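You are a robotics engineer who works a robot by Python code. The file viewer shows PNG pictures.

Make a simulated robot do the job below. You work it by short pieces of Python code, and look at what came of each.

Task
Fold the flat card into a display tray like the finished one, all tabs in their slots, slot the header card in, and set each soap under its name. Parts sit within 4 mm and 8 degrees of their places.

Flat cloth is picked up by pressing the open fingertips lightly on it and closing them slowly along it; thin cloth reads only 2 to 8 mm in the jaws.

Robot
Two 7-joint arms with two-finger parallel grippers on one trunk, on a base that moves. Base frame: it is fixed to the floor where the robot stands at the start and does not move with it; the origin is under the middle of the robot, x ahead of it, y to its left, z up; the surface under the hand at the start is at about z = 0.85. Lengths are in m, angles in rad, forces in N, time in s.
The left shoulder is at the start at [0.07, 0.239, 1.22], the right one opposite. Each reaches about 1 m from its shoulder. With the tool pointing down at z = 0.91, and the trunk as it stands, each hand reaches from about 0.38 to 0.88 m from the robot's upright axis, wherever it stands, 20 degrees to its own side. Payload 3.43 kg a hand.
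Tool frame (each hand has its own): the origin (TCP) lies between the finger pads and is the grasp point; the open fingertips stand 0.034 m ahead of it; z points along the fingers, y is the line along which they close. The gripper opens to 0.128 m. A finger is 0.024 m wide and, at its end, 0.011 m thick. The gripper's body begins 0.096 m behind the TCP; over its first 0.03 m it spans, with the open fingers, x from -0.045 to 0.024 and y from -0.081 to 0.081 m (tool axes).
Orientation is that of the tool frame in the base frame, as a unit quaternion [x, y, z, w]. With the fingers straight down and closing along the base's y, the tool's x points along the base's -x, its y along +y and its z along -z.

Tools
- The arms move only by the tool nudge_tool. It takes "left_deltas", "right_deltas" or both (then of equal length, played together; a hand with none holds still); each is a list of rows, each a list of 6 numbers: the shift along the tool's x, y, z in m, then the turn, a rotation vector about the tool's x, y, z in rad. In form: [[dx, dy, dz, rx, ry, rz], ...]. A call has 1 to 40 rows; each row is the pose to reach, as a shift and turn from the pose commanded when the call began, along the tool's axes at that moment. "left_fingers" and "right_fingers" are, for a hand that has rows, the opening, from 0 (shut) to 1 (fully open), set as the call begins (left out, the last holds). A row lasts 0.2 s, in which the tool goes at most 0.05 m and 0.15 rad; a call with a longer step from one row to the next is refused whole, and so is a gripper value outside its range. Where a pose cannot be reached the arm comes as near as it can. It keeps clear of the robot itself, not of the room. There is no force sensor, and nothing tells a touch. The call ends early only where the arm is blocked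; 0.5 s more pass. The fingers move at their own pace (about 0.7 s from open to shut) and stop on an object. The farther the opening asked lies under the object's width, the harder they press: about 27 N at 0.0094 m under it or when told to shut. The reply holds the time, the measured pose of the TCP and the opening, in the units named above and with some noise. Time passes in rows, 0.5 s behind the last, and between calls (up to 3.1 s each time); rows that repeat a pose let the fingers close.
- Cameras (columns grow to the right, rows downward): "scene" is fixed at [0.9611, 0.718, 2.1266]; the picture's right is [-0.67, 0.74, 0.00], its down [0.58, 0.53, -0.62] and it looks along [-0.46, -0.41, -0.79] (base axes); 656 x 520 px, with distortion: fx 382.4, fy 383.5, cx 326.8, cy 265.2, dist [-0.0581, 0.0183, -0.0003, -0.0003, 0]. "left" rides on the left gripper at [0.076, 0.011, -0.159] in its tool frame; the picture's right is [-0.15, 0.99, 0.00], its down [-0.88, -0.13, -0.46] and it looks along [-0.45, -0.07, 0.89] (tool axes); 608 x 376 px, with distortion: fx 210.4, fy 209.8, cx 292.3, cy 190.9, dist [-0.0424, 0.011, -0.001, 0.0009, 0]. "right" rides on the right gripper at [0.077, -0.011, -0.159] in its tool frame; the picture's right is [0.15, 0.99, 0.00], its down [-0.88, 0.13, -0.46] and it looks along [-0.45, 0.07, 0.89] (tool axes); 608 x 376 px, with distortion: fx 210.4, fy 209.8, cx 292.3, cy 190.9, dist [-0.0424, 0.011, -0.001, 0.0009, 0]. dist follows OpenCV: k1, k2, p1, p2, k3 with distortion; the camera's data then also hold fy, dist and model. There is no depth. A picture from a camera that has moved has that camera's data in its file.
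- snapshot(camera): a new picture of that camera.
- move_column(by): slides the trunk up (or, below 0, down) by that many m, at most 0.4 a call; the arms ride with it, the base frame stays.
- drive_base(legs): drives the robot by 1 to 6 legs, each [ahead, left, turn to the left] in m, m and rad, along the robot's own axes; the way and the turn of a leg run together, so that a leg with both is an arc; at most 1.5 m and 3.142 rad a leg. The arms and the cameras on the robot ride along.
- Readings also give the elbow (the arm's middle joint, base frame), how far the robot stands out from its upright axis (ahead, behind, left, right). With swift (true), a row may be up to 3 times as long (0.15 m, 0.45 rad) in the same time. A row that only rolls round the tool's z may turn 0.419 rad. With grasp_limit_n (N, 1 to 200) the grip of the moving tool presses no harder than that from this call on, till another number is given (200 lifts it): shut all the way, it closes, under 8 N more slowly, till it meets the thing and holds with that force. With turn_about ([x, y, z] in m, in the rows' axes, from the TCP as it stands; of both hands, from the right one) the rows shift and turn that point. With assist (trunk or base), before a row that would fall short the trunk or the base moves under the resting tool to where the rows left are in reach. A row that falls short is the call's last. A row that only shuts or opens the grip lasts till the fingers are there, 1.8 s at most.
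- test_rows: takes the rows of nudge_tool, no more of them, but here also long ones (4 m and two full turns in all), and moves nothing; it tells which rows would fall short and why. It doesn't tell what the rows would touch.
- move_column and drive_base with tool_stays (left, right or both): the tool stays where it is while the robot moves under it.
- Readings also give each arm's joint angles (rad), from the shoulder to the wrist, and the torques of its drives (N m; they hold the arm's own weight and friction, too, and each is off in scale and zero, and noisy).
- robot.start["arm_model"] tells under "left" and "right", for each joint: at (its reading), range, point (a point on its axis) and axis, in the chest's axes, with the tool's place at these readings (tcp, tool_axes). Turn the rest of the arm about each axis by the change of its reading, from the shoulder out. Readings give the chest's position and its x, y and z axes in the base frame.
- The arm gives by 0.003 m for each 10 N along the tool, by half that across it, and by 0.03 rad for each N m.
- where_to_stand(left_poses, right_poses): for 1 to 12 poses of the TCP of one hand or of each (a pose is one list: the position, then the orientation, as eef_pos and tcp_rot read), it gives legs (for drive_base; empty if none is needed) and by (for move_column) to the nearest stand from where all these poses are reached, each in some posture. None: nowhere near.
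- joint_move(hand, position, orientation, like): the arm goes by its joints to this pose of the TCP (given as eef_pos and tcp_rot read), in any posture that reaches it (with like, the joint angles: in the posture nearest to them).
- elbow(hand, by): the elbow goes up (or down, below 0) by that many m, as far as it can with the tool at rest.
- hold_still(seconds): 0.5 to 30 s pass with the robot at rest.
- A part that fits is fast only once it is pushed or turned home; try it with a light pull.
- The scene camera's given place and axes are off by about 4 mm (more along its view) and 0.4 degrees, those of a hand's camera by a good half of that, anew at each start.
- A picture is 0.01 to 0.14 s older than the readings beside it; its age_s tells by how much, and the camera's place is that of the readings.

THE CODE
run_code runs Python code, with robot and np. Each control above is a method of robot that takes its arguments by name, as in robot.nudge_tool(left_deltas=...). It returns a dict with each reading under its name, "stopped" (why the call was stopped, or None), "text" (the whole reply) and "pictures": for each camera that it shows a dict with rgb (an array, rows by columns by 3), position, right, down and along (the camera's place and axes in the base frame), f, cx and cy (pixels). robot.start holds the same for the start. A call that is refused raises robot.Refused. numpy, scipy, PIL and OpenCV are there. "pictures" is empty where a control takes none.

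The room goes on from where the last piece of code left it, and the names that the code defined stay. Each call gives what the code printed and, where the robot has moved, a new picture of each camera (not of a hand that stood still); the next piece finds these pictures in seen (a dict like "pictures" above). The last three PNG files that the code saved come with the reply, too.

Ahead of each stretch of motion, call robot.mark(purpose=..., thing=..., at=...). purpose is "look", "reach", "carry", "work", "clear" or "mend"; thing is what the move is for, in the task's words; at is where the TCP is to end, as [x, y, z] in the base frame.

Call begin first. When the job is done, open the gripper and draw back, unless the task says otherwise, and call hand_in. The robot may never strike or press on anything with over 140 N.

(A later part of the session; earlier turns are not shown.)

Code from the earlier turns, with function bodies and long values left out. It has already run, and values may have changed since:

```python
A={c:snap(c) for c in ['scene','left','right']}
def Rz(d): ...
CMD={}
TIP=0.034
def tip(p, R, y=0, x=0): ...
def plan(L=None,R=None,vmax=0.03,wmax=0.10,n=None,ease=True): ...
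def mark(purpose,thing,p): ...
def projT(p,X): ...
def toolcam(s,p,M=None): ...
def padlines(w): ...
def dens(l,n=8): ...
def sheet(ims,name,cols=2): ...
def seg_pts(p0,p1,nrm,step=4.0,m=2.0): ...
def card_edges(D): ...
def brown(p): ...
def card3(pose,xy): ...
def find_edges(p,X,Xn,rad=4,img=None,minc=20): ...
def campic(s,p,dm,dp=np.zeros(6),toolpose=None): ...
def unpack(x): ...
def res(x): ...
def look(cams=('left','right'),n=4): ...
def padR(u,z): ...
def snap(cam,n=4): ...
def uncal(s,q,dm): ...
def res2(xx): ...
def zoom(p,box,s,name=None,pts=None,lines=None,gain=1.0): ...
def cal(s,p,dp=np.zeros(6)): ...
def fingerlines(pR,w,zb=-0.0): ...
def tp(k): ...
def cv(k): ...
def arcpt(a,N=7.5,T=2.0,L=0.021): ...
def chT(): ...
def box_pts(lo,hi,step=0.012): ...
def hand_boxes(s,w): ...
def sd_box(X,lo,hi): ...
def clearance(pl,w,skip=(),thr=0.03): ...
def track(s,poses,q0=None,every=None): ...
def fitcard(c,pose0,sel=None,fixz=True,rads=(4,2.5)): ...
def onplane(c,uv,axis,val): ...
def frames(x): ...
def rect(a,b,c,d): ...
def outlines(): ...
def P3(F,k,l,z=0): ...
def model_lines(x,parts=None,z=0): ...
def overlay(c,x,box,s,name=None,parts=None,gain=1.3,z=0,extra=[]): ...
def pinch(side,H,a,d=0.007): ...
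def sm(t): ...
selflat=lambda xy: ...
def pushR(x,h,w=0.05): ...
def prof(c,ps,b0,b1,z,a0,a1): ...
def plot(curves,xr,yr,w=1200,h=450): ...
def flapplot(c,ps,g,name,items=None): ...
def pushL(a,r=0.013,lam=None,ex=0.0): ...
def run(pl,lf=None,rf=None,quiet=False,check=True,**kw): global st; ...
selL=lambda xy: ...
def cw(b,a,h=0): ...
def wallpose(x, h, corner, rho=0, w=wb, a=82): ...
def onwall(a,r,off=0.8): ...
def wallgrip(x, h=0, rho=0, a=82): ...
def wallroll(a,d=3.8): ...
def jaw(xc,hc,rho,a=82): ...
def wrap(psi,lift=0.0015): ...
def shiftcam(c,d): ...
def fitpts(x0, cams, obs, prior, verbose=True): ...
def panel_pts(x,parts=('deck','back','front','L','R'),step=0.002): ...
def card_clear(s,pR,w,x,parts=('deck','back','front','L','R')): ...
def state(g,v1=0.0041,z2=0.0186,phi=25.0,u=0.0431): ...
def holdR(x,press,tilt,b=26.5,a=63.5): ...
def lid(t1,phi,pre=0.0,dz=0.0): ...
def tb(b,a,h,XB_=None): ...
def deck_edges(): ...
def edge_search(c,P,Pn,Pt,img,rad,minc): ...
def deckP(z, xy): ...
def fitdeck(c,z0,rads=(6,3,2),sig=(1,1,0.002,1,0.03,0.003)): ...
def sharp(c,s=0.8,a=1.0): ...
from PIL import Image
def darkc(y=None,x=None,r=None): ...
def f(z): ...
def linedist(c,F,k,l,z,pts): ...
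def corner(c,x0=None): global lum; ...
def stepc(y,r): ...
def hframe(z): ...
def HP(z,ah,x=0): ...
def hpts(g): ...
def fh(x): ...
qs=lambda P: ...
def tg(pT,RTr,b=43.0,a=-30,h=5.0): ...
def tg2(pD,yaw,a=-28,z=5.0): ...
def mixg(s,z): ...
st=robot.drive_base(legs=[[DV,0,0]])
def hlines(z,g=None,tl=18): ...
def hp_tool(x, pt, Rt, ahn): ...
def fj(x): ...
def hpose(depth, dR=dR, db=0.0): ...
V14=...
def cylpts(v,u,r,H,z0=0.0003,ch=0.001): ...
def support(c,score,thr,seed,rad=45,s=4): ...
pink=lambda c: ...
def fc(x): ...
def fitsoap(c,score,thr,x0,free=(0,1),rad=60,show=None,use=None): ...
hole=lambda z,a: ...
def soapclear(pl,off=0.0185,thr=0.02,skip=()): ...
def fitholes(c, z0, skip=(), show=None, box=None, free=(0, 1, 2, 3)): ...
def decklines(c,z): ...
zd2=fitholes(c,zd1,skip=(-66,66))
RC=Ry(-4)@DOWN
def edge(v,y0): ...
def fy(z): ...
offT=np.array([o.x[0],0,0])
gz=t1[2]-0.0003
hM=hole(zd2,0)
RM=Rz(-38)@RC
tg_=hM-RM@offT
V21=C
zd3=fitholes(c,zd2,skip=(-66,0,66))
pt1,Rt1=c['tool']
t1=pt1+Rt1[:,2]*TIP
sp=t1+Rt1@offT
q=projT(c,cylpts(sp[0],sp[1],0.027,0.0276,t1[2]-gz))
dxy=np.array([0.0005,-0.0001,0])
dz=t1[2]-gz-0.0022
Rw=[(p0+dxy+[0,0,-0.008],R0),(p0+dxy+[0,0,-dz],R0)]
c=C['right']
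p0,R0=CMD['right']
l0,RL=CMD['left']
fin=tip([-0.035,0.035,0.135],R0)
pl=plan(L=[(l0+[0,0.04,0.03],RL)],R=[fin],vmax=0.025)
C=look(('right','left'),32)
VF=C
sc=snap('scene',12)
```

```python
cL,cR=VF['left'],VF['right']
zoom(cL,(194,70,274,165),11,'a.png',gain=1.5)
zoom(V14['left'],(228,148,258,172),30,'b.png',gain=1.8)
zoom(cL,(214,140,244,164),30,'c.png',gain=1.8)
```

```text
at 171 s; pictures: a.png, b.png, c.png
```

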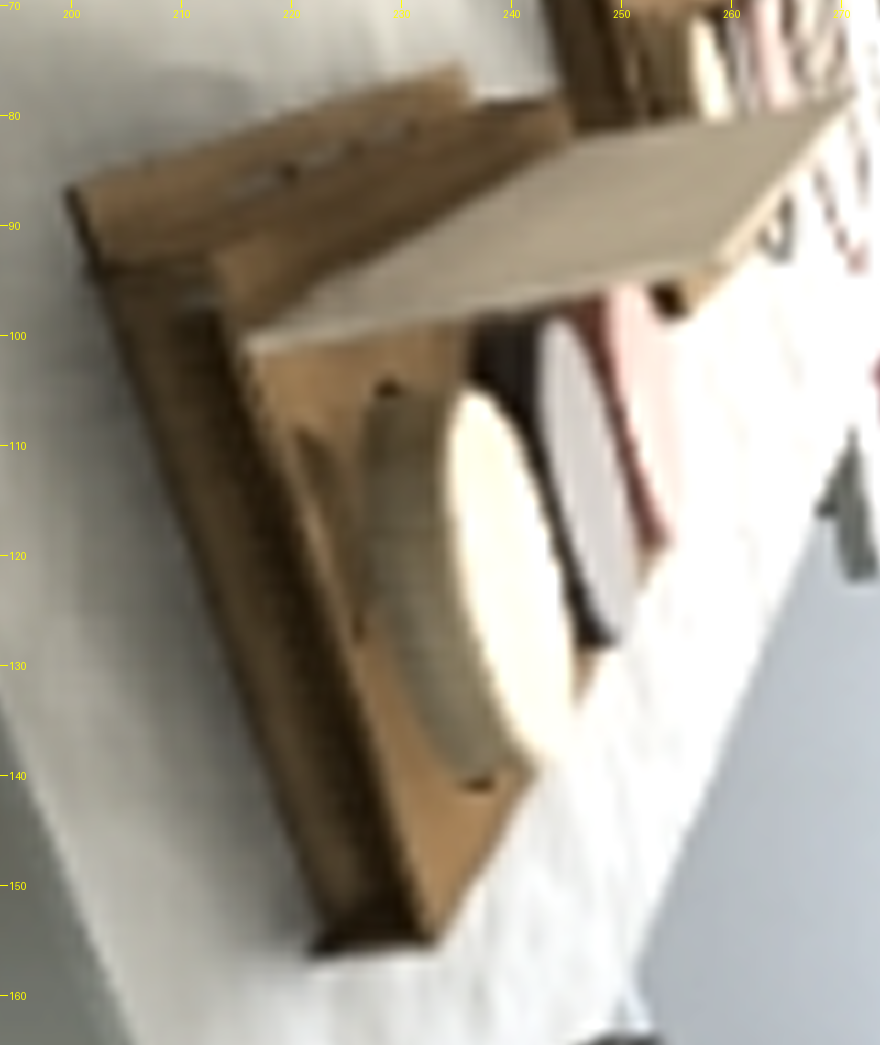

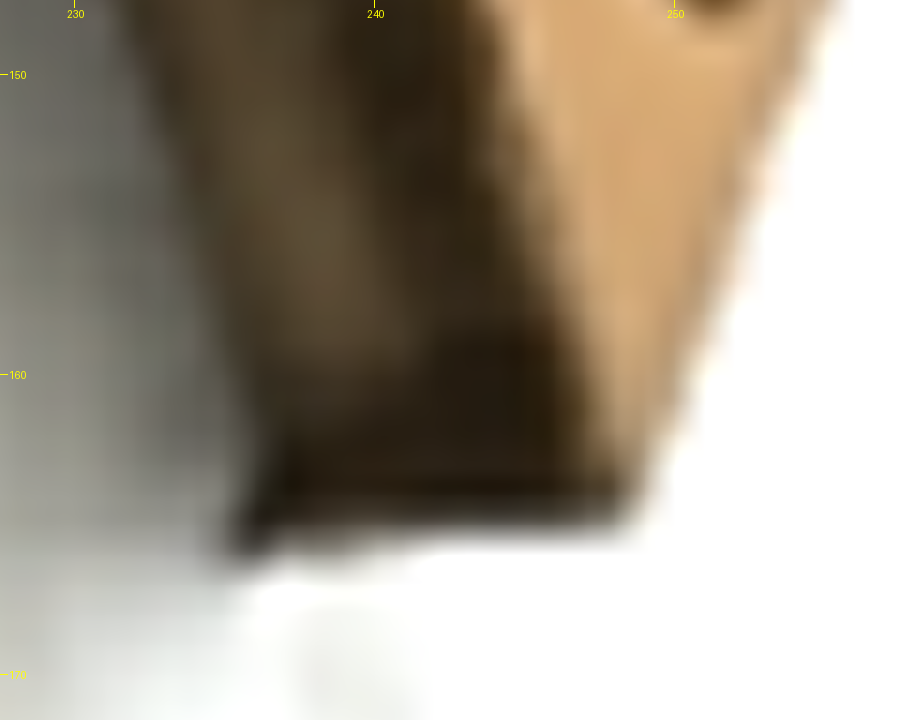

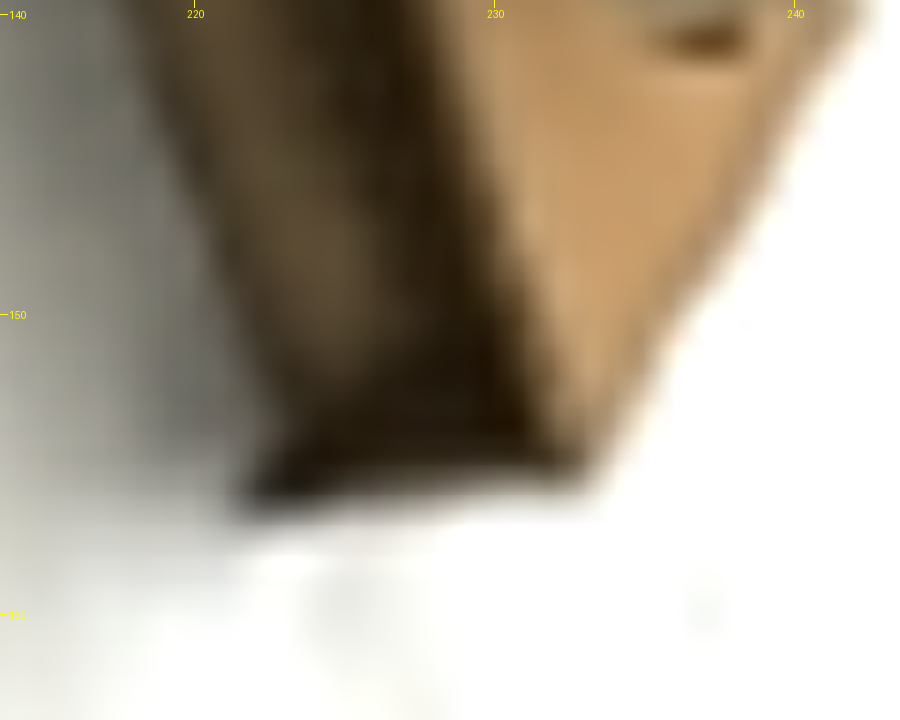

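```python
def frontangle(c,xs_,y0,y1):
    g=(c['rgb'].astype(float).mean(2)/255)**2.2; g1=c['rgb'].astype(float).mean(2); out=[]
    for G in (g,g1):
        pts=[]
        for x in xs_:
            v=G[y0:y1,x]; i=v.argmin(); hi=v[-2:].mean(); fr=np.clip((v[i:]-v[i])/(hi-v[i]),0,1); pts.append((x,y1-0.5-fr.sum()))
        X=onplane(c,np.array(pts),1,0.0264+0.1132); out.append(90-np.degrees(np.arctan(-np.polyfit(X[:,2],X[:,0],1)[0])))
    return np.round(out,1)
print('front wall',frontangle(V14['left'],range(237,248),162,169),frontangle(V21['left'],range(237,248),162,169),frontangle(cL,range(223,233),153,160))
# header tilt from its left edge
lum=cL['rgb'].astype(float).mean(2)
X=onplane(cL,np.array([(215.8,101.6),(258.6,93.9)]),1,0.0264+0.1133); print('header edge',X*1000,'lean back',np.degrees(np.arctan2(X[1,0]-X[0,0],X[1,2]-X[0,2])))
zf=fitholes(cR,zd3,skip=(-66,0,66))
obs=[(0,'base',(95.8,104.9),0,(199.7,87)),(0,'base',(95.8,-104.9),0.8,(235.6,75.3)),(0,'deck',(-89,113.2),-0.8,(213,92.4)),(0,'deck',(-89,-113.2),-0.8,(244.6,78.5)),(0,'deck',(0.6,113.2),-0.8,(233.4,155.5)),(0,'front',(0,113.2),-0.8,(221.6,156.6)),(0,'back',(-15.3,113.2),0,(201.3,94.2)),
(1,'deck',(0.6,113.2),-0.8,(371.3,122.6)),(1,'deck',(0.6,-113.2),-0.8,(243,188)),(1,'front',(0,113.2),-0.8,(368.4,119.8)),(1,'front',(0,-113.2),-0.8,(245,184))]
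Xf,cc=fitpts(np.r_[0.002,0.0264,0.0011,0,0,-0.004,86,94,89,90,88],[cL,cR],obs,[0.01,0.01,0.001,0.003,0.003,0.02,10,10,10,1,1])
F=frames(Xf)
L1=[projT(cc[0],cylpts(*P3(F,'deck',[(-35.8,a)])[0][:2],0.027,0.0276,0.0019)[216:]) for a in(66,0,-66)]
L2=[projT(cc[1],cylpts(*P3(F,'deck',[(-35.8,a)])[0][:2],0.027,0.0276,0.0019)[216:]) for a in(66,0,-66)]
pd_=P3(F,'deck',[(-77.65,0)],-0.8)[0]; zh=np.r_[pd_,np.degrees(Xf[5]),0,0]
zoom(cc[0],(194,70,274,165),11,'a.png',gain=1.3,lines=L1+[projT(cc[0],l) for l in hlines(zh)+model_lines(Xf,['front','L'])])
zoom(cc[1],(235,110,405,245),6,'b.png',gain=1.3,lines=L2+[projT(cc[1],l) for l in hlines(zh)])
d=np.abs(sc['rgb'].astype(float)-A['scene']['rgb'].astype(float)).mean(2)
sheet_=Image.new('RGB',(1200,900)); sheet_.paste(zoom(A['scene'],(110,170,310,470),3),(0,0)); sheet_.paste(zoom(sc,(110,170,310,470),3),(600,0)); sheet_.save('c.png')
```

```text
front wall [86.  84.7] [84.8 84.1] [87.2 87.1]
header edge [[ 80.8394 139.7     18.8658]
 [ 80.7273 139.7     76.4757]] lean back -0.11153225391975957
deck 61 [-2.8 26.8 19.2] [-0.09  0.47  0.02] 0.09
x [ 0.0037  0.0266  0.0011 -0.0001 -0.0005 -0.0044 84.6246 95.511  86.9502 90.     88.    ] 
sd [0.0009 0.001  0.0007 0.0024 0.0029 0.0032 1.7145 1.7634 2.6838 1.     1.    ] 
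res [-0.1 -0.2 -0.2  0.5 -0.  -0.3  0.3 -0.2  0.3  0.4  0.1  0.2 -0.2  0.1  0.1 -0.2 -0.2  0.3 -0.4  0.5  0.6 -0.3]
at 171 s; pictures: a.png, b.png, c.png
```

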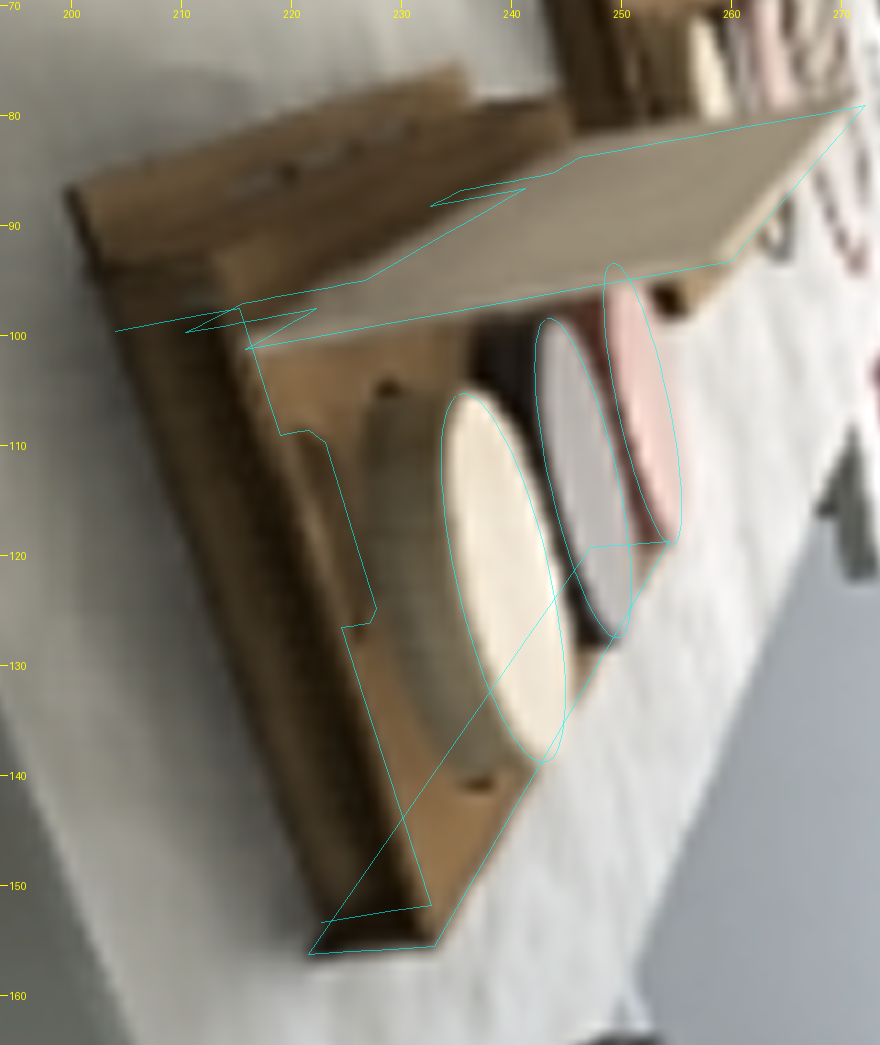

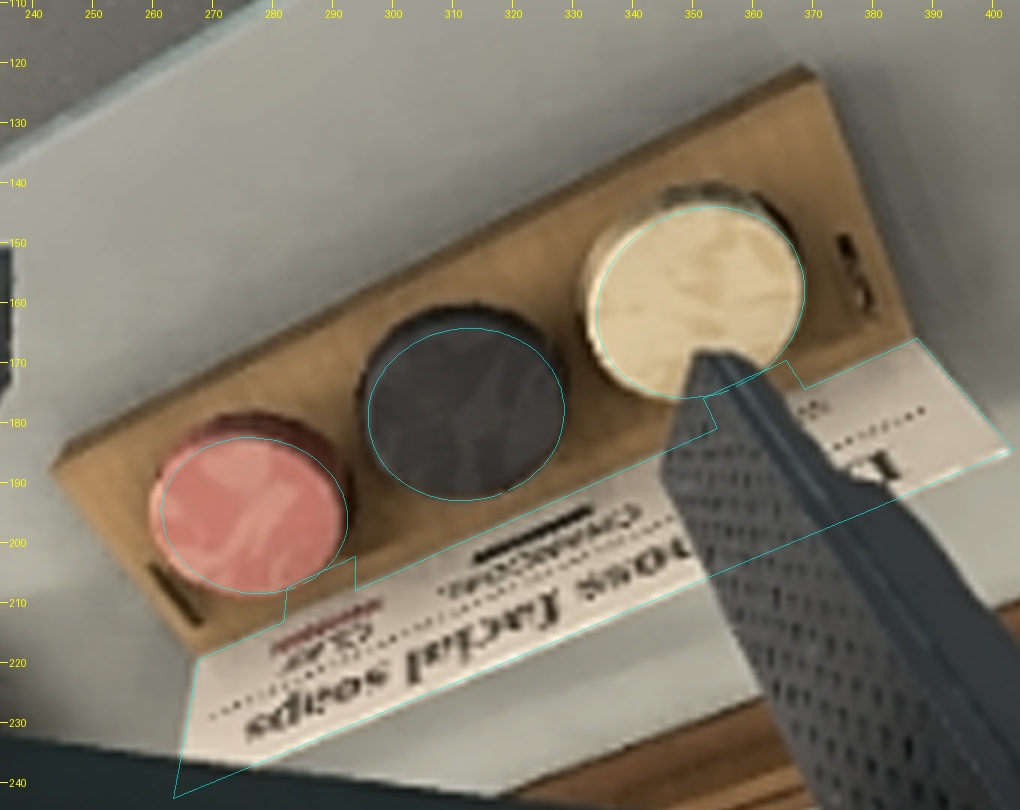

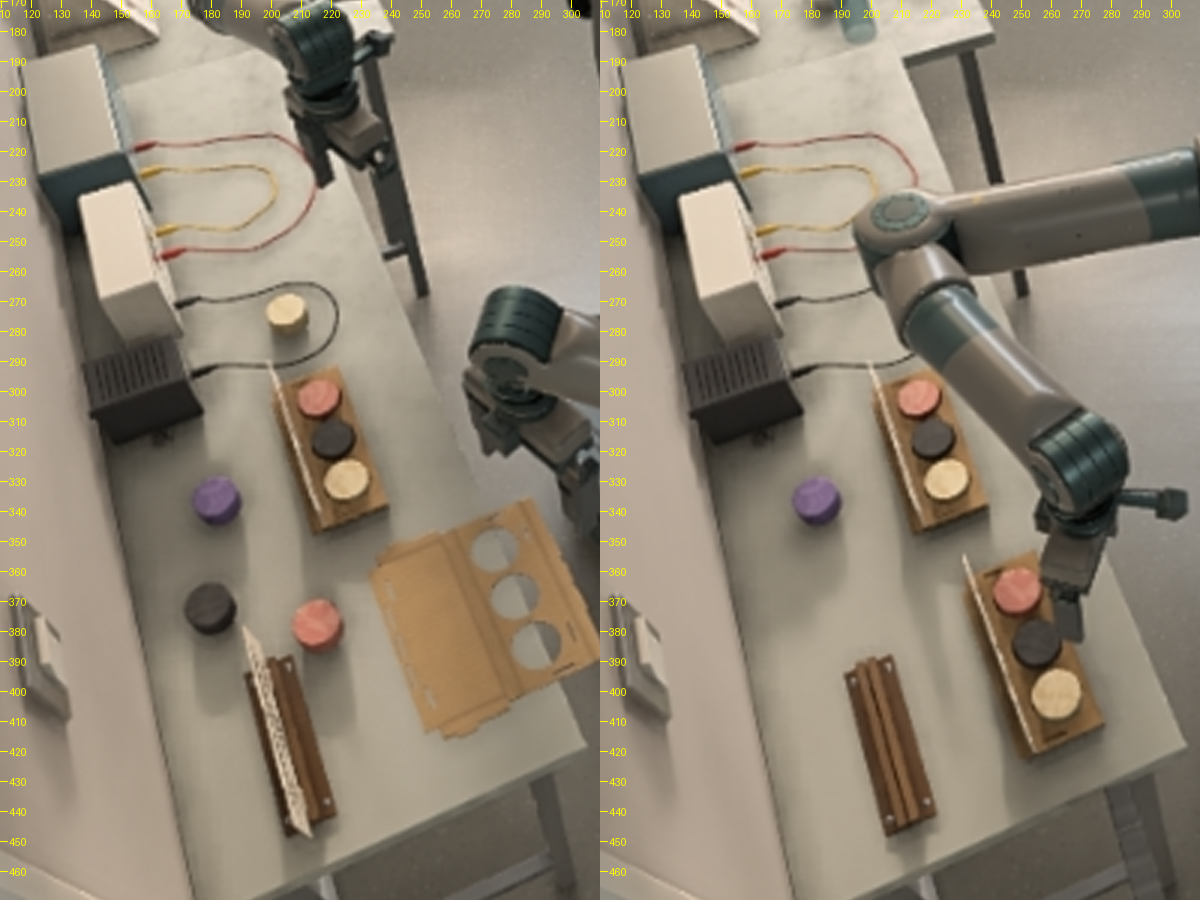

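Request:
hand_in()

```text
Handed in.
```

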